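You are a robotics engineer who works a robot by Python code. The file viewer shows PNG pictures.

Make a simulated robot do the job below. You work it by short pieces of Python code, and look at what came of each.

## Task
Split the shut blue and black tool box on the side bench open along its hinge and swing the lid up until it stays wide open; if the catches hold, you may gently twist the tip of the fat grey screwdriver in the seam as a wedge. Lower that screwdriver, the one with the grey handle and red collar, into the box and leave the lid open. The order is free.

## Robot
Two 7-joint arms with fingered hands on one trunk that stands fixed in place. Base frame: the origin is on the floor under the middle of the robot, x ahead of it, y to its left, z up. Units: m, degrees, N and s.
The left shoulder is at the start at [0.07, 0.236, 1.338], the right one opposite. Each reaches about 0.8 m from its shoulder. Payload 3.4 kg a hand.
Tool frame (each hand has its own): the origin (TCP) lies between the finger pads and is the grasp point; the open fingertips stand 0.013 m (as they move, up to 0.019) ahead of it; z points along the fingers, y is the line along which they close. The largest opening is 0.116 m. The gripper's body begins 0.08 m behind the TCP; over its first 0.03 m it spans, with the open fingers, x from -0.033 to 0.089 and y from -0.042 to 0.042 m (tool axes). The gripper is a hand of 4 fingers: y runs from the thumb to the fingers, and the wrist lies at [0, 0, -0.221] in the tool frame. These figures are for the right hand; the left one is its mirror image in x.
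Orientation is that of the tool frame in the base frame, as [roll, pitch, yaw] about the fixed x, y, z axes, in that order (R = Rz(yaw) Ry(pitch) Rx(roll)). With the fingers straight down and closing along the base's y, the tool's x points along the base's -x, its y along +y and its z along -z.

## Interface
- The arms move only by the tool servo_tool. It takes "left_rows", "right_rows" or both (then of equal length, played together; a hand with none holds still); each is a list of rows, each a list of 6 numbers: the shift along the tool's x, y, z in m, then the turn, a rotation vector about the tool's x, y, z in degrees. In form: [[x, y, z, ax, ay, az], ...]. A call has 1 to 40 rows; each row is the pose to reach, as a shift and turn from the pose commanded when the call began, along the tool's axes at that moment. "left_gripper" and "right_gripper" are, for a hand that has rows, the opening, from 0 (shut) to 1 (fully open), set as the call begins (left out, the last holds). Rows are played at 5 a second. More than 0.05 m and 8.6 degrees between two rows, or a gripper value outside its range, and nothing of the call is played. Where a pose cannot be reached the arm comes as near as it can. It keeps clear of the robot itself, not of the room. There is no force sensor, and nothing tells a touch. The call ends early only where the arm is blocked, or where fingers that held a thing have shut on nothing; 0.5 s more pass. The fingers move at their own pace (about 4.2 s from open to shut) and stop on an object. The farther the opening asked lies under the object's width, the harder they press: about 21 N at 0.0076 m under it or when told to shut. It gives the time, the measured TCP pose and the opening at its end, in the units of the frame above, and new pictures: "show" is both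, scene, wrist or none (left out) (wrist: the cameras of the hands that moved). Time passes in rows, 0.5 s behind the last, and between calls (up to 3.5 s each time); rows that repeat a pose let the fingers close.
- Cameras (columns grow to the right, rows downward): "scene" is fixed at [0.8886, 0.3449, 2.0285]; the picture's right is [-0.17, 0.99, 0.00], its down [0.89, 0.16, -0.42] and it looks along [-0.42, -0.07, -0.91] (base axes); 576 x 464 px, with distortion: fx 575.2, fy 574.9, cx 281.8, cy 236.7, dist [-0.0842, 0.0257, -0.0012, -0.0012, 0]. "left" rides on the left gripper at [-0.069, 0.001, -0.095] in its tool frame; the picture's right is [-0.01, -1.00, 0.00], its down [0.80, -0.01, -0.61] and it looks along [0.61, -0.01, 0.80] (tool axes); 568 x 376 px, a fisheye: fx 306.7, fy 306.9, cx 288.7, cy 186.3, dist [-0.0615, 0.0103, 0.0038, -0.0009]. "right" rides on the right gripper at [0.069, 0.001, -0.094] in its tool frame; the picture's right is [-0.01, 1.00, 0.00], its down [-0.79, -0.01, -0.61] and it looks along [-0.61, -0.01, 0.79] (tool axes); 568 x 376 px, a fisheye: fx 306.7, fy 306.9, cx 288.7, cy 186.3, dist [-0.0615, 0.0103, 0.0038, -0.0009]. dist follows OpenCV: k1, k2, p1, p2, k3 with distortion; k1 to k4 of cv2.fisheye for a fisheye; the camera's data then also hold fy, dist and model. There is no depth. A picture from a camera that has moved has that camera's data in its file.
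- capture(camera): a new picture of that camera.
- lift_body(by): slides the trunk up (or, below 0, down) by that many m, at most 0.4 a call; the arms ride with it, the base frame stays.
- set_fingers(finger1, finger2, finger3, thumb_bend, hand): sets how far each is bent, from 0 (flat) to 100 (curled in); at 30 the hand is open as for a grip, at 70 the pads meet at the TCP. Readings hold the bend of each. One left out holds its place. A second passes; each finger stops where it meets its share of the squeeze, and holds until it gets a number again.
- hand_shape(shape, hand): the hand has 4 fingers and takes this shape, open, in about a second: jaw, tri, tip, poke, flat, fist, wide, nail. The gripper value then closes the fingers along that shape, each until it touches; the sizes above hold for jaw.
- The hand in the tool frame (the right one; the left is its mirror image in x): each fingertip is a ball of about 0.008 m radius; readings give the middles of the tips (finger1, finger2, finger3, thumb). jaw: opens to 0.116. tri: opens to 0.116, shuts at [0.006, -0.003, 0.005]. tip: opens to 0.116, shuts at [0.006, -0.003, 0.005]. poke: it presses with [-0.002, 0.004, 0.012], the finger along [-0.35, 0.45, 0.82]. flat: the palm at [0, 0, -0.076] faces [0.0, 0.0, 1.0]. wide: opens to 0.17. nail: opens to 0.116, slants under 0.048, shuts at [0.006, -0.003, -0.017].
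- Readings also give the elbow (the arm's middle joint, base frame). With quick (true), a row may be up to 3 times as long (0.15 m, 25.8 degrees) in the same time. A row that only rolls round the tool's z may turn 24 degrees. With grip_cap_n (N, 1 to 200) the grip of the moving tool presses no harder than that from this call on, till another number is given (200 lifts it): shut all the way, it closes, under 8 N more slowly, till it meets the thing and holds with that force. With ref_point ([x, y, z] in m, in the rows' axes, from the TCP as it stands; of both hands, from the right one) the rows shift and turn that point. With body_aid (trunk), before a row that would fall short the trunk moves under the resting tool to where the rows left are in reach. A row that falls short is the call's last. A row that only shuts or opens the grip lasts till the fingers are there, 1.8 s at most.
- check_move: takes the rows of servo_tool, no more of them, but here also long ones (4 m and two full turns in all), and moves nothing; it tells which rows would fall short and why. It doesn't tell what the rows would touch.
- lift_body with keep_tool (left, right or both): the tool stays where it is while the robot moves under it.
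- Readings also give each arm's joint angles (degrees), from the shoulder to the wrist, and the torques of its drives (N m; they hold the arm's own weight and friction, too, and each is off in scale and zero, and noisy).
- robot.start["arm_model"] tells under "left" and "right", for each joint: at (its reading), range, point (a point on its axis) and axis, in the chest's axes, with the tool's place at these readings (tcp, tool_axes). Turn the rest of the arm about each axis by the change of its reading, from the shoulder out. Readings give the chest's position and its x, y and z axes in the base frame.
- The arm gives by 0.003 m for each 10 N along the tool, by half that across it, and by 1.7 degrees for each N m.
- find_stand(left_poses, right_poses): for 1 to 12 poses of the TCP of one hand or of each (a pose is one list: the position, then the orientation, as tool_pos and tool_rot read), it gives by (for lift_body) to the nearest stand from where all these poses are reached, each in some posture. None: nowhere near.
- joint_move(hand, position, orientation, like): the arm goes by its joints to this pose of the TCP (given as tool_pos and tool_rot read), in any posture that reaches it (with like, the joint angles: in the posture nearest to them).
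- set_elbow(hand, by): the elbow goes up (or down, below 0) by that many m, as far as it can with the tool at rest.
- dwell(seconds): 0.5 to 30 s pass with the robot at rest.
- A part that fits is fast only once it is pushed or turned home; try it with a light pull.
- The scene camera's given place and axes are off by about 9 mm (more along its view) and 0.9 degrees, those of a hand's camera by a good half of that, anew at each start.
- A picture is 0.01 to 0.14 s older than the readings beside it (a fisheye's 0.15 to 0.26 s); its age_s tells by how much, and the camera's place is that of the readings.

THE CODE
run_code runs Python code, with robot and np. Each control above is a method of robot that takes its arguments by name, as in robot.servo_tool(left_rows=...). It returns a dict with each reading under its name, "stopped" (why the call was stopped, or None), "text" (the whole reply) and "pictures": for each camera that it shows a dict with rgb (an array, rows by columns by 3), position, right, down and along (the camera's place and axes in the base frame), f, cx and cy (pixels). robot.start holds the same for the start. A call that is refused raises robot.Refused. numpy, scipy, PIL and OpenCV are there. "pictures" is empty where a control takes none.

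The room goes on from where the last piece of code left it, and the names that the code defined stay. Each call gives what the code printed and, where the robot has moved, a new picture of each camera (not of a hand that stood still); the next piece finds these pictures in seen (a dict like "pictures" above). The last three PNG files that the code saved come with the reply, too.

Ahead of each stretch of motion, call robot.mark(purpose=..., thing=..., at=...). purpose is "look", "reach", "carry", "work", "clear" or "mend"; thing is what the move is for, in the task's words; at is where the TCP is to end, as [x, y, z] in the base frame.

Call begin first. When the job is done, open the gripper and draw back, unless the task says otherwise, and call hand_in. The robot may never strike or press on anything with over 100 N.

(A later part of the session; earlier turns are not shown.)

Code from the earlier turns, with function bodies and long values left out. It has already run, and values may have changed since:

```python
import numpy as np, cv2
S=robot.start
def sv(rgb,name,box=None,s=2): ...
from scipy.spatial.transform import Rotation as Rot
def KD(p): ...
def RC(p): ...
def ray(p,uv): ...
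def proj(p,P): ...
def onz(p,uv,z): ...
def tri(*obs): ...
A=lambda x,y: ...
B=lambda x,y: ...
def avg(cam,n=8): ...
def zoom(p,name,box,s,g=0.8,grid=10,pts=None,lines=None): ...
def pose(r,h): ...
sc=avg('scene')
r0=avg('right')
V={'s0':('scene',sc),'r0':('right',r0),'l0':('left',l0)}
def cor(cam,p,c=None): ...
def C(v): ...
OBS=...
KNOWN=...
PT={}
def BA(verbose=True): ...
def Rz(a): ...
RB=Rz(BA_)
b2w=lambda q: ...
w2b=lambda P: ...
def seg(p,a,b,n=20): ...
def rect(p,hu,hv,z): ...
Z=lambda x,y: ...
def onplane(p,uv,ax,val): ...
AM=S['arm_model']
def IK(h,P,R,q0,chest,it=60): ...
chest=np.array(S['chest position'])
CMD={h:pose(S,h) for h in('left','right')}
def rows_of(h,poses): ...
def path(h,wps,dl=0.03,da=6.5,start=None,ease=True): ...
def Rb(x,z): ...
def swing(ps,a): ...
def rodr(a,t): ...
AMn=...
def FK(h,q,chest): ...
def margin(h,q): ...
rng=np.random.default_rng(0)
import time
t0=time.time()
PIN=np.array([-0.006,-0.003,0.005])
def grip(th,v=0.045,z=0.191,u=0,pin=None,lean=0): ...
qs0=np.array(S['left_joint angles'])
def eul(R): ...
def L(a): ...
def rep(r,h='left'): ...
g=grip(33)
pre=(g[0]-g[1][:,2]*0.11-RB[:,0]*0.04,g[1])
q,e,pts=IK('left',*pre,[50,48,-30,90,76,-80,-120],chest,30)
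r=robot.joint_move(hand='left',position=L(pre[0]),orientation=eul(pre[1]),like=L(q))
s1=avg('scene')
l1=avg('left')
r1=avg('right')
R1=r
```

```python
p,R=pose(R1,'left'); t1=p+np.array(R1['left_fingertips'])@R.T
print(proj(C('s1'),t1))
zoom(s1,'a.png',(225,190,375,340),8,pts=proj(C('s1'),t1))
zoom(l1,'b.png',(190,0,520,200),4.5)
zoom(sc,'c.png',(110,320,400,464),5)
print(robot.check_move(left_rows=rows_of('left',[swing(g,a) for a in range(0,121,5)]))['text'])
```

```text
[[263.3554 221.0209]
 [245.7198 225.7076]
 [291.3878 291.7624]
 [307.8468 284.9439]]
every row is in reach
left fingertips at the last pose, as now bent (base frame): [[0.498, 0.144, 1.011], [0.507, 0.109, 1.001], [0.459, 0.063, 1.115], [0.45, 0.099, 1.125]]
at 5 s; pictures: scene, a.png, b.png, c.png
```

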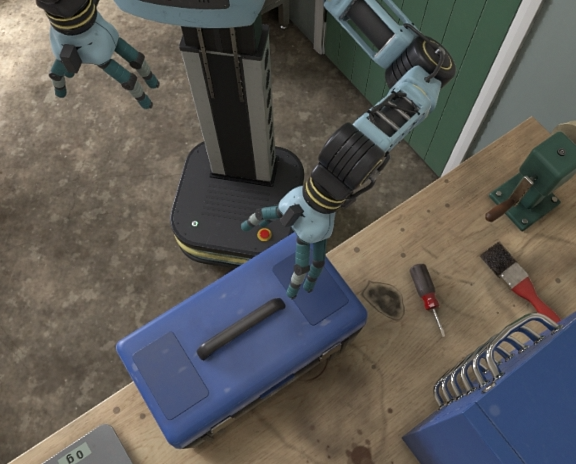

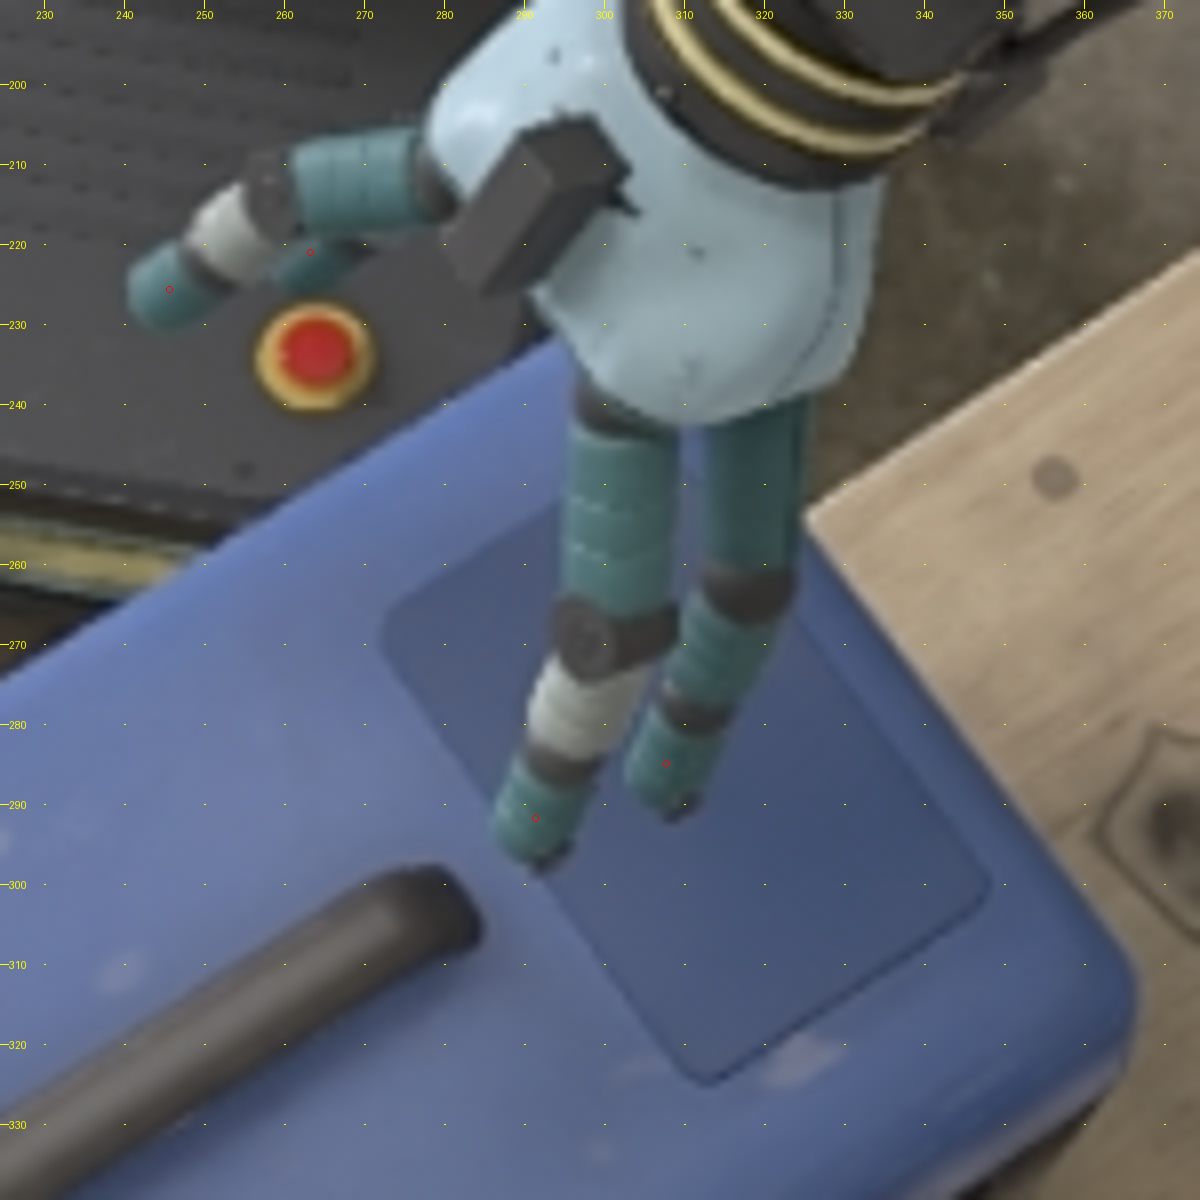

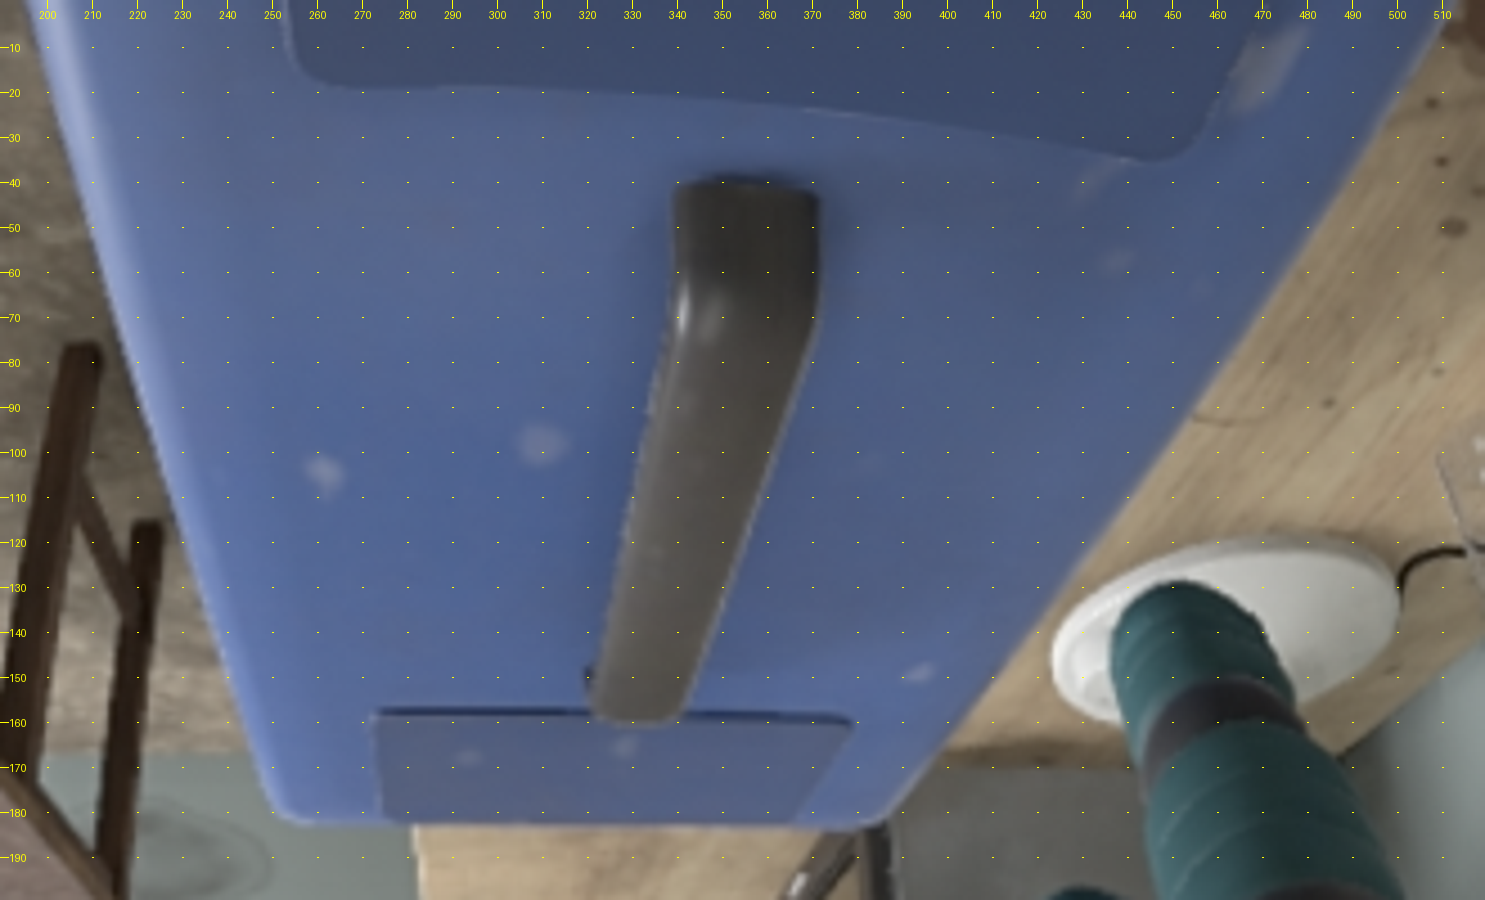

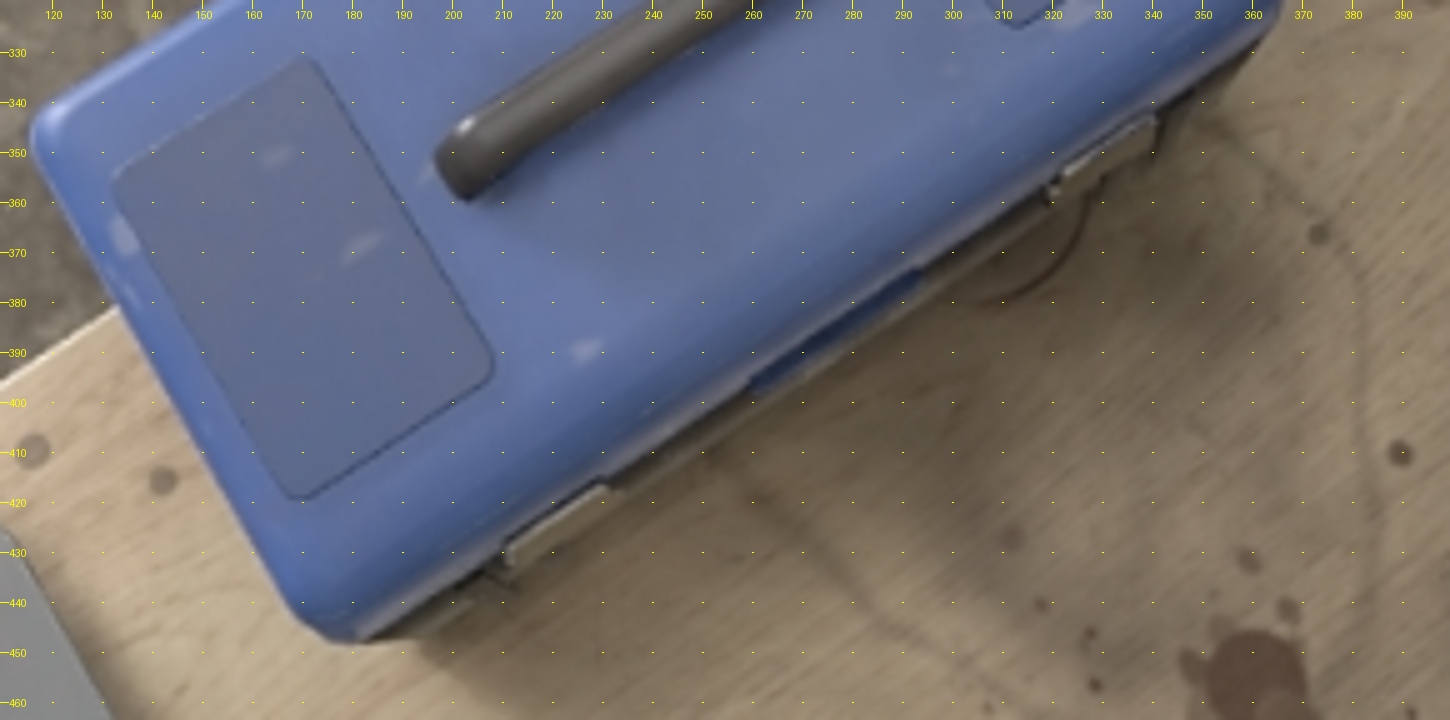

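```python
KNOWN+=[('s1',t1[0],(263,221.3),1),('s1',t1[1],(245.6,225.3),.7),('s1',t1[2],(291.3,292.3),.7),('s1',t1[3],(307.8,285.8),.7)]
for n in['p1','p2','p3','p4','p5','p6']: OBS[n]=('panel',OBS[n][1])
OBS['w1']=('lid',{'s0':(222.5,295.5),'r0':(409.3,174),'l1':(261.5,104.5)})
OBS['w2']=('lid',{'s0':(239.7,311),'l1':(310,98.3)})
OBS['w3']=('lid',{'s0':(226.7,389.4),'l1':(393.5,149),'r0':(410,238)})
OBS['w4']=('lid',{'s0':(299.7,333.5),'l1':(438,57.3)})
OBS['w5']=('panel',{'s0':(181.8,369),'l1':(328,165.3),'r0':(374.5,233.8)})
OBS['w6']=('panel',{'s0':(164.6,350.7),'l1':(293.5,167.7),'r0':(358,225.6)})
OBS['b10']=('bench',{'s0':(317.7,440.5),'l1':(507.7,22.4)})
OBS['b11']=('bench',{'s0':(327.5,446.3),'l1':(509.7,35.3)})
for uv in[(507.7,22.4),(509.7,35.3),(512.5,50),(484.7,89)]: print(uv,proj(C('s0'),onz(C('l1'),uv,0.898)))
OBS['b10']=('bench',{'s0':(327.5,446.3),'l1':(507.7,22.4)})
OBS['b11']=('bench',{'s0':(328.4,456.6),'l1':(509.7,35.3)})
del OBS['b10'],OBS['b11']
BA()
for n in['p1','p2','p3','p4','p5','p6']: print(n,w2b(PT[n]))
for z in(0.185,0.19,0.195,0.2,0.205):
    print(z,'left cam edges',[onplane(C('l1'),uv,2,z)[:2] for uv in[(333,95),(364,95),(325,135),(349,135)]],'scene',[onplane(C('s0'),uv,2,z)[:2] for uv in[(240,318),(245.5,327.5)]],'r0',[onplane(C('r0'),uv,2,z)[:2] for uv in[(405,211.5),(409,219)]])
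print('far top',onplane(C('l1'),(331,160.5),1,-0.065),'foot',onplane(C('l1'),(355,39),2,0.181))
```

```text
(507.7, 22.4) [[336.083  470.1709]]
(509.7, 35.3) [[331.618  486.7686]]
(512.5, 50) [[326.7891 508.5313]]
(484.7, 89) [[273.6407 549.884 ]]
scene [ 0.0004 -0.0005 -0.001 ] [-1.6853 -0.7117  0.0549] sd [0.0036 0.0036 0.0017] [0.2264 0.2158 0.1089]
right [-0.0021  0.0046 -0.0098] [-0.1442 -0.2006  0.6213] sd [0.0009 0.0008 0.0012] [0.13   0.152  0.1414]
left [-0.0018 -0.0035 -0.0011] [ 0.0522 -0.1009 -0.316 ] sd [0.001  0.0008 0.001 ] [0.1907 0.2177 0.1781]
{'bench': np.float64(0.9000602280212335), 'lid': np.float64(1.080168203564224), 'panel': np.float64(1.081539882507033)} [0.0023 0.0011 0.0012] cost 20.48702670720428
b1 [0.414  0.4072 0.9001] [0.0015 0.0017 0.0024]
b2 [0.4095 0.5057 0.9   ] [0.0016 0.0019 0.0024]
b3 [0.3505 0.4992 0.9001] [0.0014 0.0017 0.0024]
b4 [0.2966 0.5513 0.9001] [0.0014 0.0019 0.0024]
b5 [0.2757 0.5912 0.9001] [0.0015 0.0021 0.0024]
b6 [0.2146 0.5852 0.9001] [0.0017 0.0022 0.0024]
b7 [0.4116 0.8346 0.9001] [0.002  0.0029 0.0024]
b8 [ 0.8234 -0.0036  0.9   ] [0.0021 0.0017 0.0024]
b9 [0.4501 0.6533 0.9001] [0.0017 0.0022 0.0024]
bolt [0.237  0.6972 0.9191] [0.0026 0.0032 0.0049]
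gtop [0.2331 0.7583 1.1033] [0.0023 0.0028 0.0031]
btn [0.1401 0.1297 0.2538] [0.0078 0.005  0.0234]
led [ 0.1395 -0.1129  0.2491] [0.0082 0.0082 0.0231]
p1 [0.6915 0.1101 1.0815] [0.0013 0.0011 0.0013]
p2 [0.7443 0.0545 1.0818] [0.0015 0.0012 0.0013]
p3 [0.834  0.1396 1.0815] [0.0015 0.0013 0.0013]
p4 [0.7839 0.1957 1.0815] [0.0013 0.0012 0.0013]
p5 [0.4964 0.3133 1.0813] [0.0011 0.0016 0.0013]
p6 [0.5881 0.3971 1.0815] [0.0012 0.0012 0.0013]
w1 [0.6144 0.1817 1.0801] [0.0008 0.0008 0.0011]
sdtip [0.5756 0.6001 0.9165] [0.0017 0.0021 0.0036]
sdcol [0.5112 0.5662 0.9241] [0.0016 0.0021 0.0036]
w2 [0.6369 0.2165 1.0802] [0.001  0.0009 0.0011]
w3 [0.7693 0.2219 1.0801] [0.0012 0.001  0.0011]
w4 [0.6578 0.3237 1.0803] [0.0011 0.0008 0.0011]
w5 [0.75   0.1419 1.0816] [0.0012 0.001  0.0012]
w6 [0.726  0.1066 1.0816] [0.0012 0.001  0.0012]
big: [('s0', 'known', array([ 1.7, -0.8])), ('r0', 'p5', array([1.7, 0.2])), ('r0', 'known', array([-1.5, -1.7])), ('r0', 'known', array([0.7, 2.6])), ('r0', 'known', array([-0.2,  2.1])), ('r0', 'known', array([ 0.5, -2. ])), ('l0', 'known', array([ 0.9, -2.1])), ('l0', 'known', array([1. , 1.7]))]
p1 [-0.0605 -0.102   0.1835]
p2 [-0.0603 -0.1786  0.1838]
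p3 [ 0.0633 -0.1784  0.1835]
p4 [ 0.0654 -0.1032  0.1835]
p5 [-0.0626  0.1798  0.1833]
p6 [0.0616 0.1777 0.1835]
0.185 left cam edges [array([-0.0093,  0.0223]), array([0.0156, 0.0248]), array([-0.0087, -0.0433]), array([ 0.0149, -0.0417])] scene [array([-0.0162,  0.0066]), array([0.0029, 0.0057])] r0 [array([-0.0026, -0.0449]), array([ 0.0206, -0.0487])]
0.19 left cam edges [array([-0.0105,  0.0289]), array([0.0136, 0.0313]), array([-0.0099, -0.0344]), array([ 0.0129, -0.0329])] scene [array([-0.0148,  0.0062]), array([0.0042, 0.0053])] r0 [array([-0.0078, -0.0436]), array([ 0.0151, -0.0474])]
0.195 left cam edges [array([-0.0116,  0.0356]), array([0.0115, 0.0378]), array([-0.0111, -0.0256]), array([ 0.0109, -0.0241])] scene [array([-0.0135,  0.0058]), array([0.0055, 0.0049])] r0 [array([-0.013 , -0.0424]), array([ 0.0096, -0.0461])]
0.2 left cam edges [array([-0.0128,  0.0422]), array([0.0095, 0.0443]), array([-0.0122, -0.0167]), array([ 0.009 , -0.0153])] scene [array([-0.0121,  0.0054]), array([0.0067, 0.0045])] r0 [array([-0.0182, -0.0411]), array([ 0.004 , -0.0448])]
0.205 left cam edges [array([-0.014 ,  0.0488]), array([0.0075, 0.0509]), array([-0.0134, -0.0079]), array([ 0.007 , -0.0065])] scene [array([-0.0107,  0.005 ]), array([0.008 , 0.0041])] r0 [array([-0.0234, -0.0398]), array([-0.0015, -0.0435])]
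far top [-0.0008 -0.065   0.2023] foot [-0.0015  0.0817  0.181 ]
at 5 s; pictures: none, as the robot has not moved
```

```python
BO=np.array([0.6658,0.2262,0.900])
r=robot.hand_shape(shape='tip',hand='left'); rep(r)
for uv in[(330,186.5),(360,166.5),(400,137.5),(455,90.5)]: print('seam',uv,onplane(C('r0'),uv,0,-0.1))
zoom(r0,'a.png',(295,60,495,230),6.5,g=0.55,lines=rect(C('r0'),0.1,0.197,0.117)+rect(C('r0'),0.097,0.195,0.0))
```

```text
t 5.7 stopped None tcp [0.5633 0.2713 1.1902] box [-0.0435  0.1032  0.2902] err [0.0001 0.0007 0.0015] [ 0.0003  0.1677 -0.3089]
q [51.2, 55.5, -31.2, 96.8, 81.4, -84.8, -109.1] tq [8.34, 3.46, 8.14, 3.14, 0.08, 0.36, 0.06] gap 0.1159 bend [30.0, 30.0, 30.0, 30.0] 
tips [[-0.019, 0.0657, 0.0048], [0.0192, 0.0657, 0.0052], [0.0191, -0.0661, 0.005], [-0.0184, -0.0654, 0.0052]] elbow [0.2138, 0.4542, 1.2492] chest [0.0042, 0.0016, 1.3377]
seam (330, 186.5) [-0.1    -0.1346  0.1165]
seam (360, 166.5) [-0.1    -0.0647  0.1224]
seam (400, 137.5) [-0.1     0.0249  0.1253]
seam (455, 90.5) [-0.1     0.1591  0.1153]
at 6 s; pictures: scene, a.png
```

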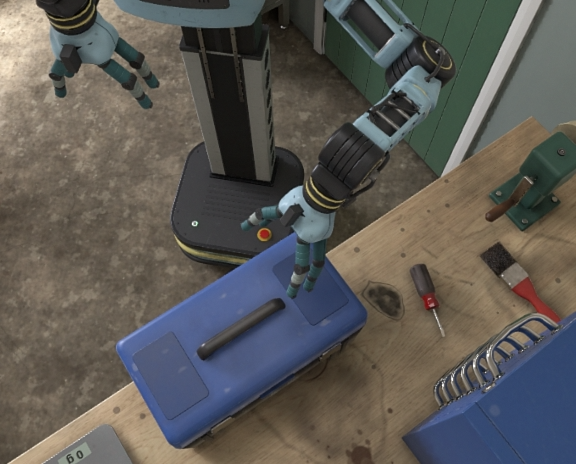

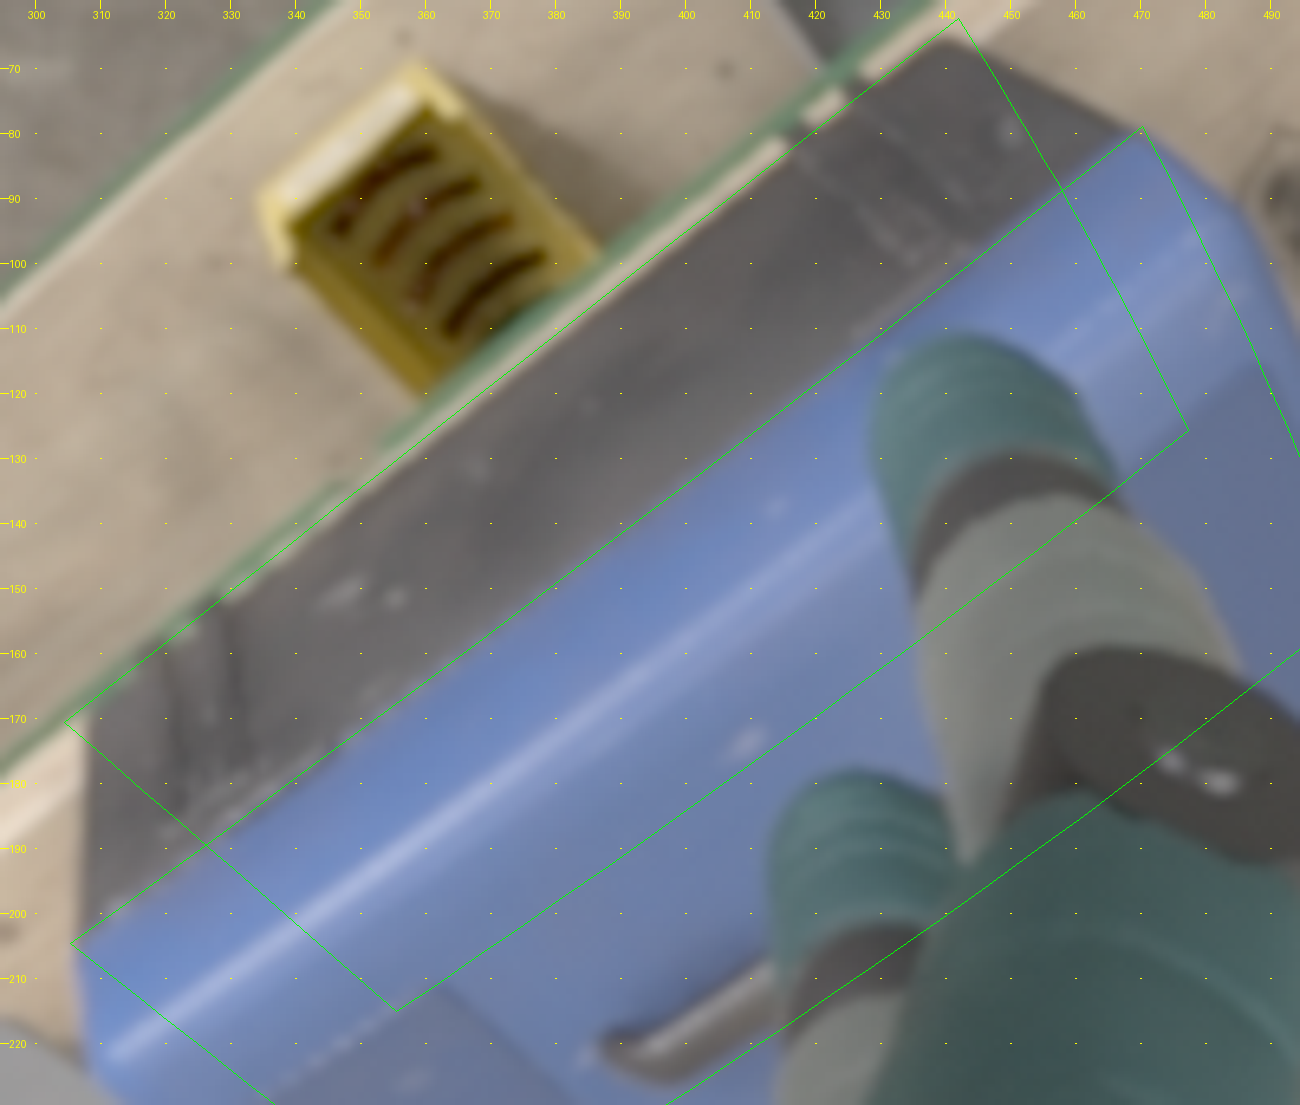

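```python
def go(poses,h='left',grip=None,**kw):
    a={h+'_rows':rows_of(h,poses)}
    if grip is not None: a[h+'_gripper']=grip
    r=robot.servo_tool(**a,**kw)
    CMD[h]=poses[-1]; rep(r,h)
    if r['stopped']: print(r['text']); CMD[h]=pose(r,h)
    return r
def tipsb(r,h='left'):
    p,R=pose(r,h); return w2b(p+np.array(r[h+'_fingertips'])@R.T)
def snap(k,cams=('scene','left','right'),n=6):
    for c in cams: V[c[0]+str(k)]=(c,avg(c,n))
PIN=np.array([-0.019,0,0.0105])
g=grip(33,v=0.04,z=0.1895,u=-0.0018)
near=(g[0]-g[1][:,2]*0.028,g[1])
R2=go(path('left',[near],dl=0.011),grip=0.42)
print(tipsb(R2)); snap(2)
hl=[seg(C('l2'),b2w((-0.0018+s*0.011,-0.065,0.195)),b2w((-0.0018+s*0.011,0.065,0.195))) for s in(-1,1)]
zoom(V['l2'][1],'a.png',(0,0,568,376),2.5,grid=20,pts=proj(C('l2'),list(PT.values())),lines=hl)
```

```text
t 8.2 stopped None tcp [0.6341 0.2593 1.1327] box [-0.0003  0.0458  0.2327] err [0.0015 0.0008 0.0006] [ 0.0004  0.2516 -0.3634]
q [56.3, 42.3, -37.6, 76.0, 74.0, -79.6, -118.7] tq [10.63, 2.07, 7.27, 4.36, 0.1, 0.37, 0.05] gap 0.0486 bend [53.0, 53.0, 53.0, 53.0] 
tips [[-0.0185, 0.032, 0.0055], [0.0191, 0.0315, 0.0044], [0.0183, -0.032, 0.0045], [-0.0189, -0.032, 0.0054]] elbow [0.2612, 0.4082, 1.2353] chest [0.0046, 0.0013, 1.3377]
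[[-0.0323  0.0586  0.2182]
 [-0.0319  0.0276  0.2396]
 [ 0.0316  0.0278  0.2388]
 [ 0.0317  0.0585  0.2177]]
at 8 s; pictures: scene, left, a.png
```

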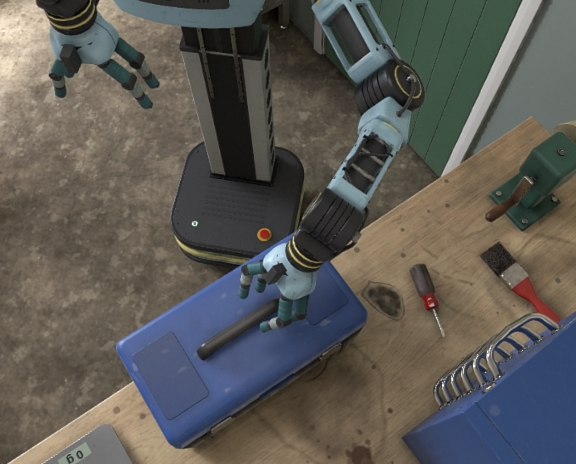

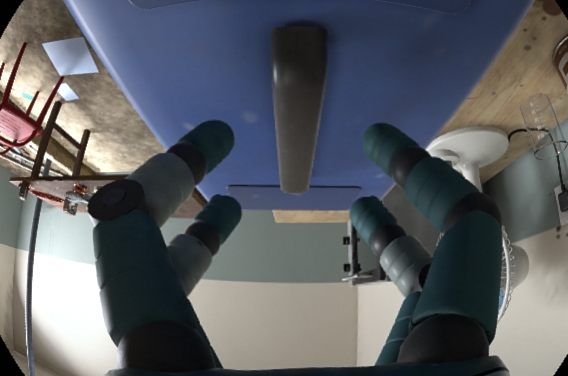

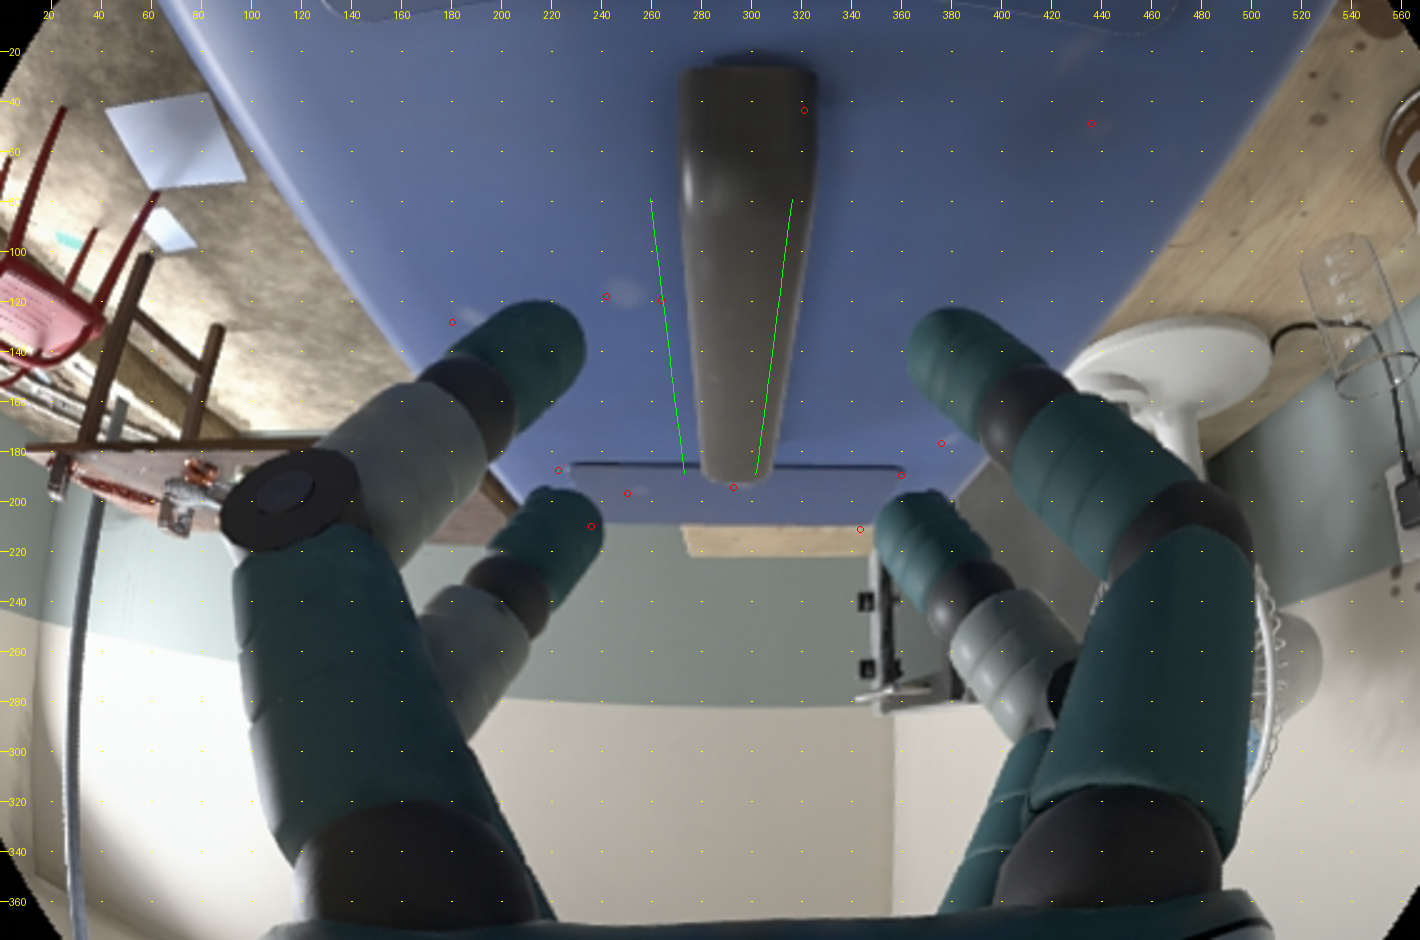

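```python
g=(near[0]+near[1][:,2]*0.0332,near[1])
r=go(path('left',[g],dl=0.011)); print(tipsb(r))
R3=go([g],grip=0.0); print(tipsb(R3)); snap(3)
zoom(V['l3'][1],'a.png',(100,0,500,300),3.5,grid=20)
zoom(V['r3'][1],'b.png',(290,50,540,300),5,g=0.6,grid=20)
```

```text
t 9.8 stopped None tcp [0.6463 0.2449 1.1044] box [-0.0013  0.027   0.2044] err [0.0005 0.     0.0001] [ 0.0003  0.1677 -0.3089]
q [55.6, 38.9, -39.2, 72.1, 71.9, -76.3, -120.1] tq [10.2, 1.92, 6.99, 5.07, 0.14, 0.36, 0.09] gap 0.0486 bend [53.0, 53.0, 53.0, 53.0] 
tips [[-0.0185, 0.032, 0.0055], [0.0191, 0.0315, 0.0044], [0.0183, -0.032, 0.0045], [-0.0189, -0.032, 0.0054]] elbow [0.2695, 0.3932, 1.2306] chest [0.0046, 0.0013, 1.3377]
[[-0.0333  0.0397  0.1898]
 [-0.0329  0.0087  0.2112]
 [ 0.0306  0.009   0.2105]
 [ 0.0307  0.0397  0.1895]]
t 12.2 stopped None tcp [0.6466 0.2444 1.1048] box [-0.0014  0.0264  0.2048] err [ 0.0004 -0.0005  0.0005] [ 0.0004  0.2516 -0.3634]
q [55.6, 38.8, -39.2, 72.1, 71.9, -76.2, -120.1] tq [10.63, 3.06, 8.11, 5.5, 0.3, 0.36, 0.07] gap 0.0122 bend [64.0, 72.0, 72.0, 64.0] 
tips [[-0.0187, 0.0158, 0.0043], [0.0187, 0.005, 0.0027], [0.0191, -0.0056, 0.003], [-0.0186, -0.0141, 0.0031]] elbow [0.2668, 0.3912, 1.2301] chest [0.0049, 0.0008, 1.3374]
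[[-0.0172  0.0399  0.1911]
 [-0.0065  0.0093  0.2127]
 [ 0.0041  0.0087  0.2127]
 [ 0.0127  0.0402  0.192 ]]
at 12 s; pictures: scene, left, a.png, b.png
```

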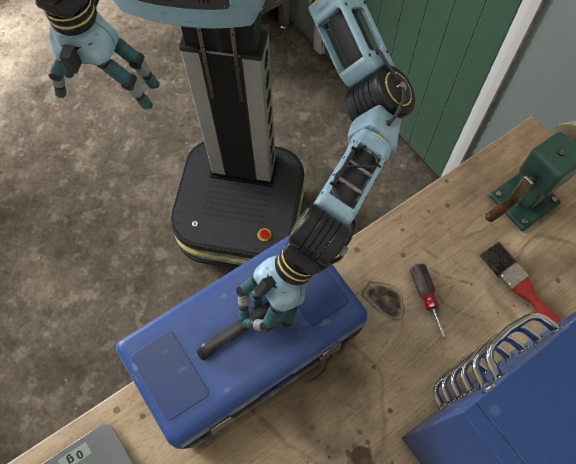

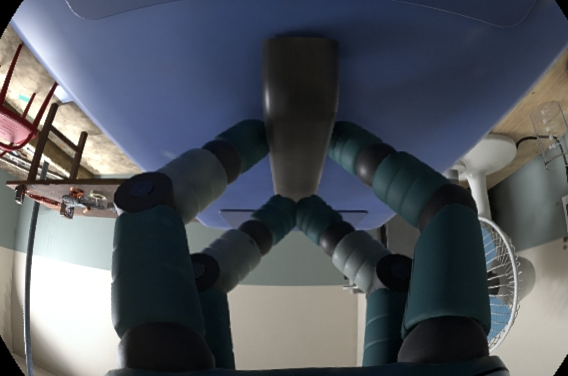

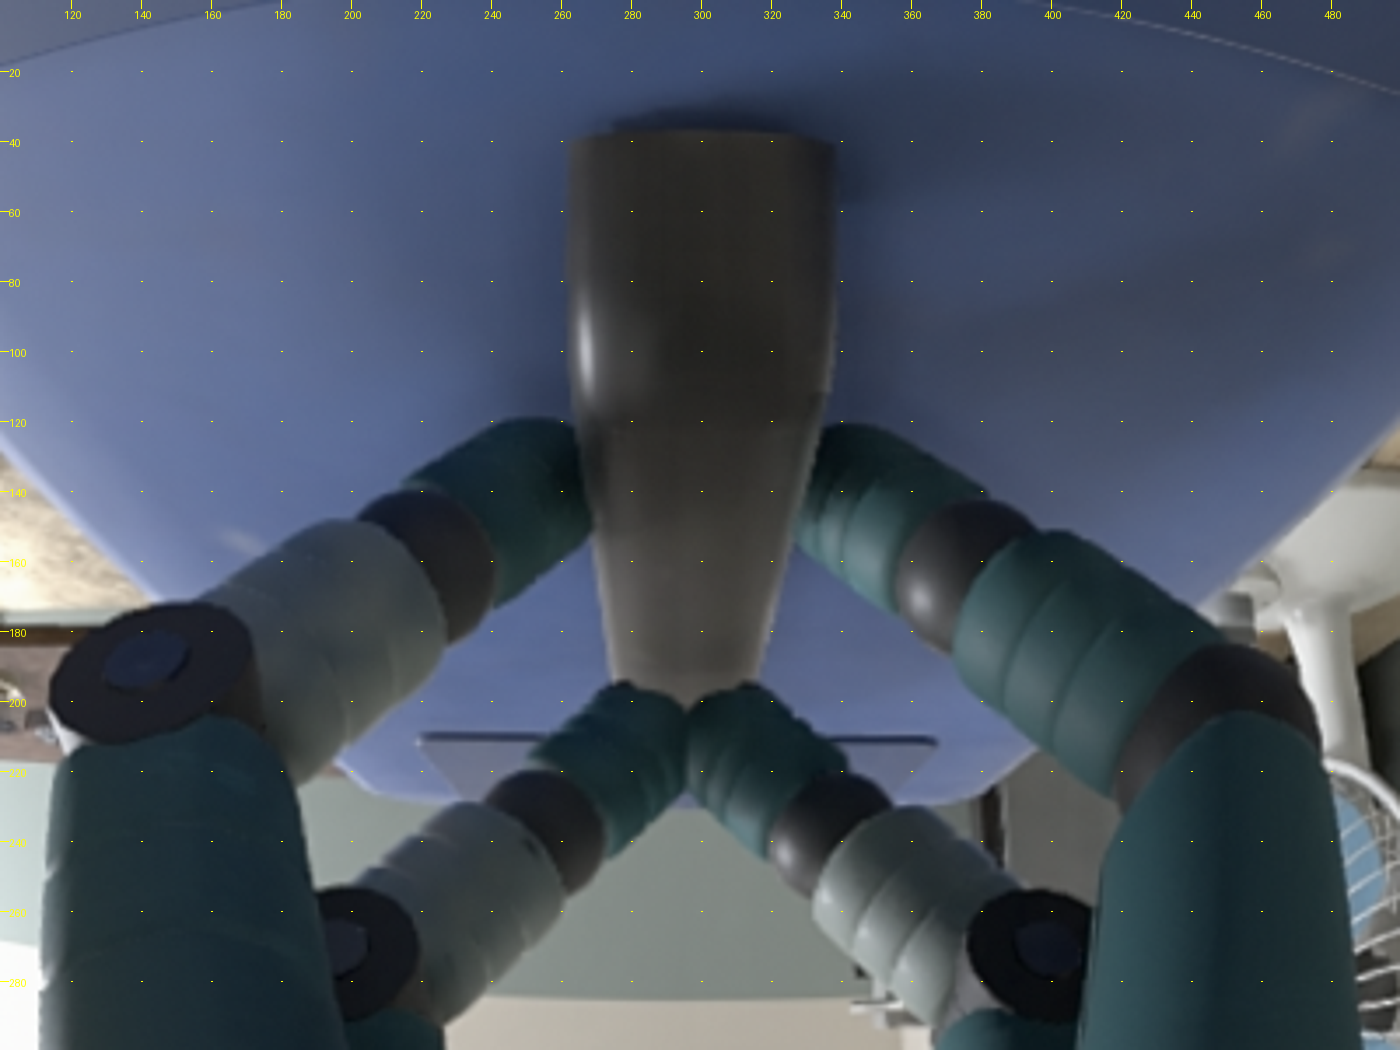

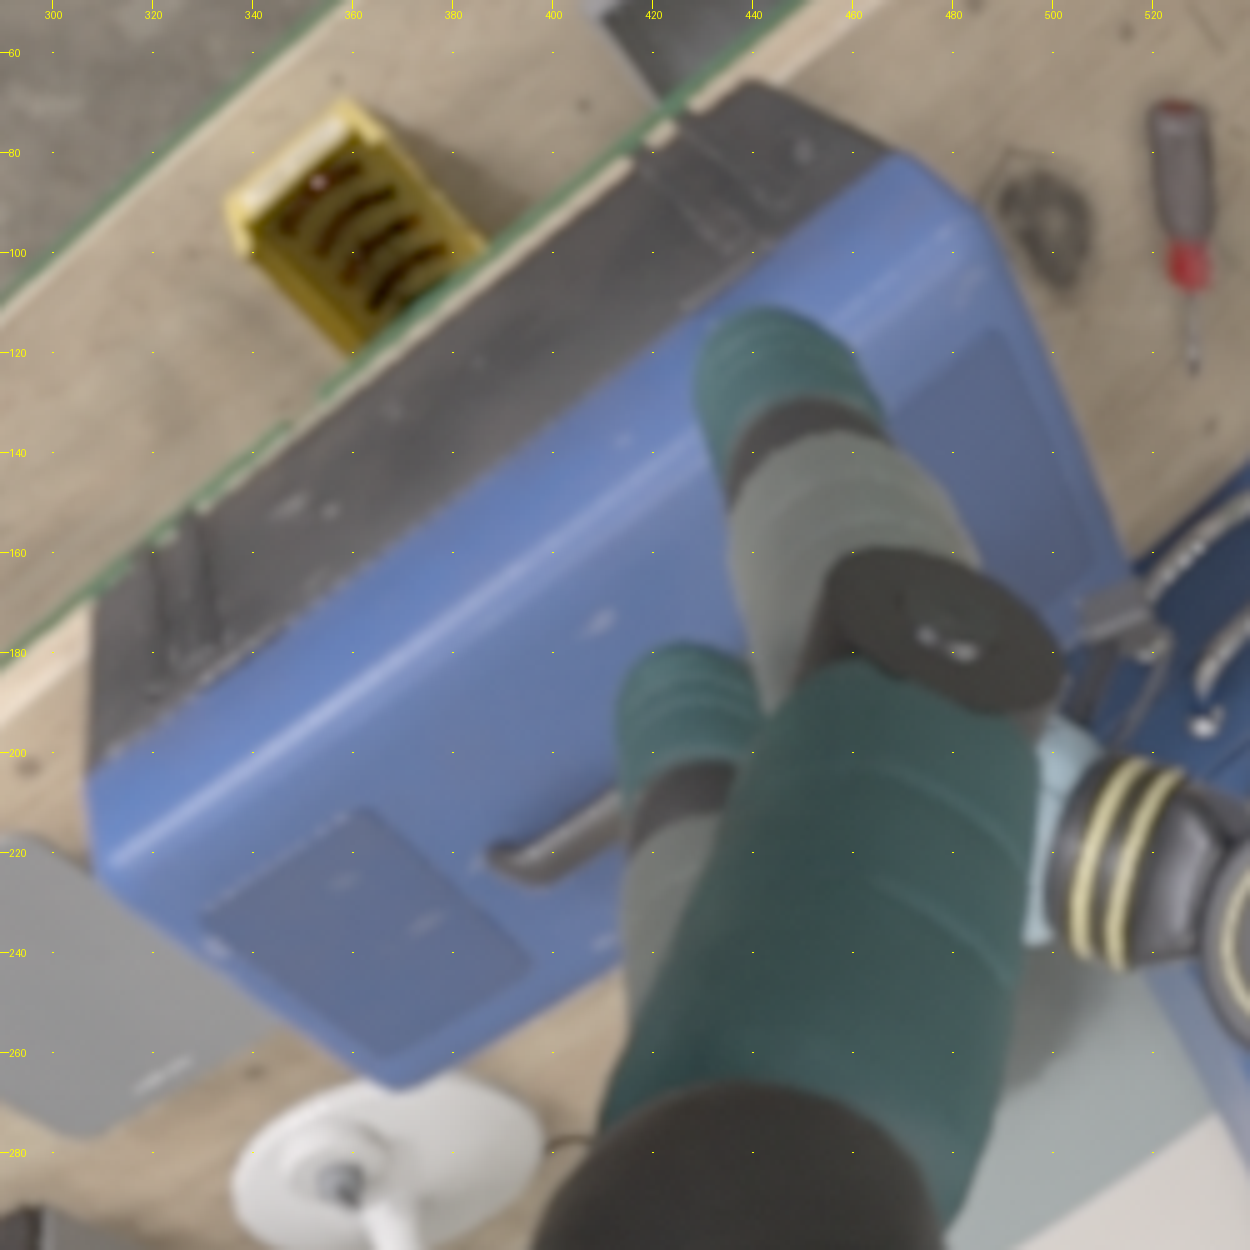

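```python
HG=np.array([-0.103,0,0.118])
robot.mark(purpose='work',thing='lid of the tool box',at=L(swing(g,105)[0]))
R4=go([swing(g,a) for a in(1,2,3,4.3,5.7,7)]); print(tipsb(R4)); snap(4)
zoom(V['s4'][1],'a.png',(100,210,390,464),4.5,g=0.6,grid=20)
zoom(V['r4'][1],'b.png',(290,50,540,300),5,g=0.6,grid=20)
zoom(V['l4'][1],'c.png',(100,0,500,300),3.5,grid=20)
```

```text
t 13.9 stopped None tcp [0.6387 0.2373 1.1156] box [-0.0121  0.0267  0.2156] err [ 0.001  -0.0003 -0.0004] [ 0.1315  0.0984 -0.3446]
q [53.4, 42.0, -40.3, 82.6, 66.3, -74.1, -114.7] tq [10.99, 1.67, 7.9, 7.11, 1.02, 0.26, 0.13] gap 0.0119 bend [65.0, 72.0, 72.0, 64.0] 
tips [[-0.0187, 0.0158, 0.0043], [0.0187, 0.005, 0.0027], [0.0191, -0.0056, 0.003], [-0.0188, -0.0163, 0.0042]] elbow [0.2545, 0.4036, 1.2236] chest [0.005, 0.0024, 1.3371]
[[-0.026   0.0401  0.2   ]
 [-0.0181  0.0096  0.2228]
 [-0.0076  0.009   0.2241]
 [ 0.0059  0.0401  0.2039]]
at 14 s; pictures: scene, left, a.png, b.png, c.png
```

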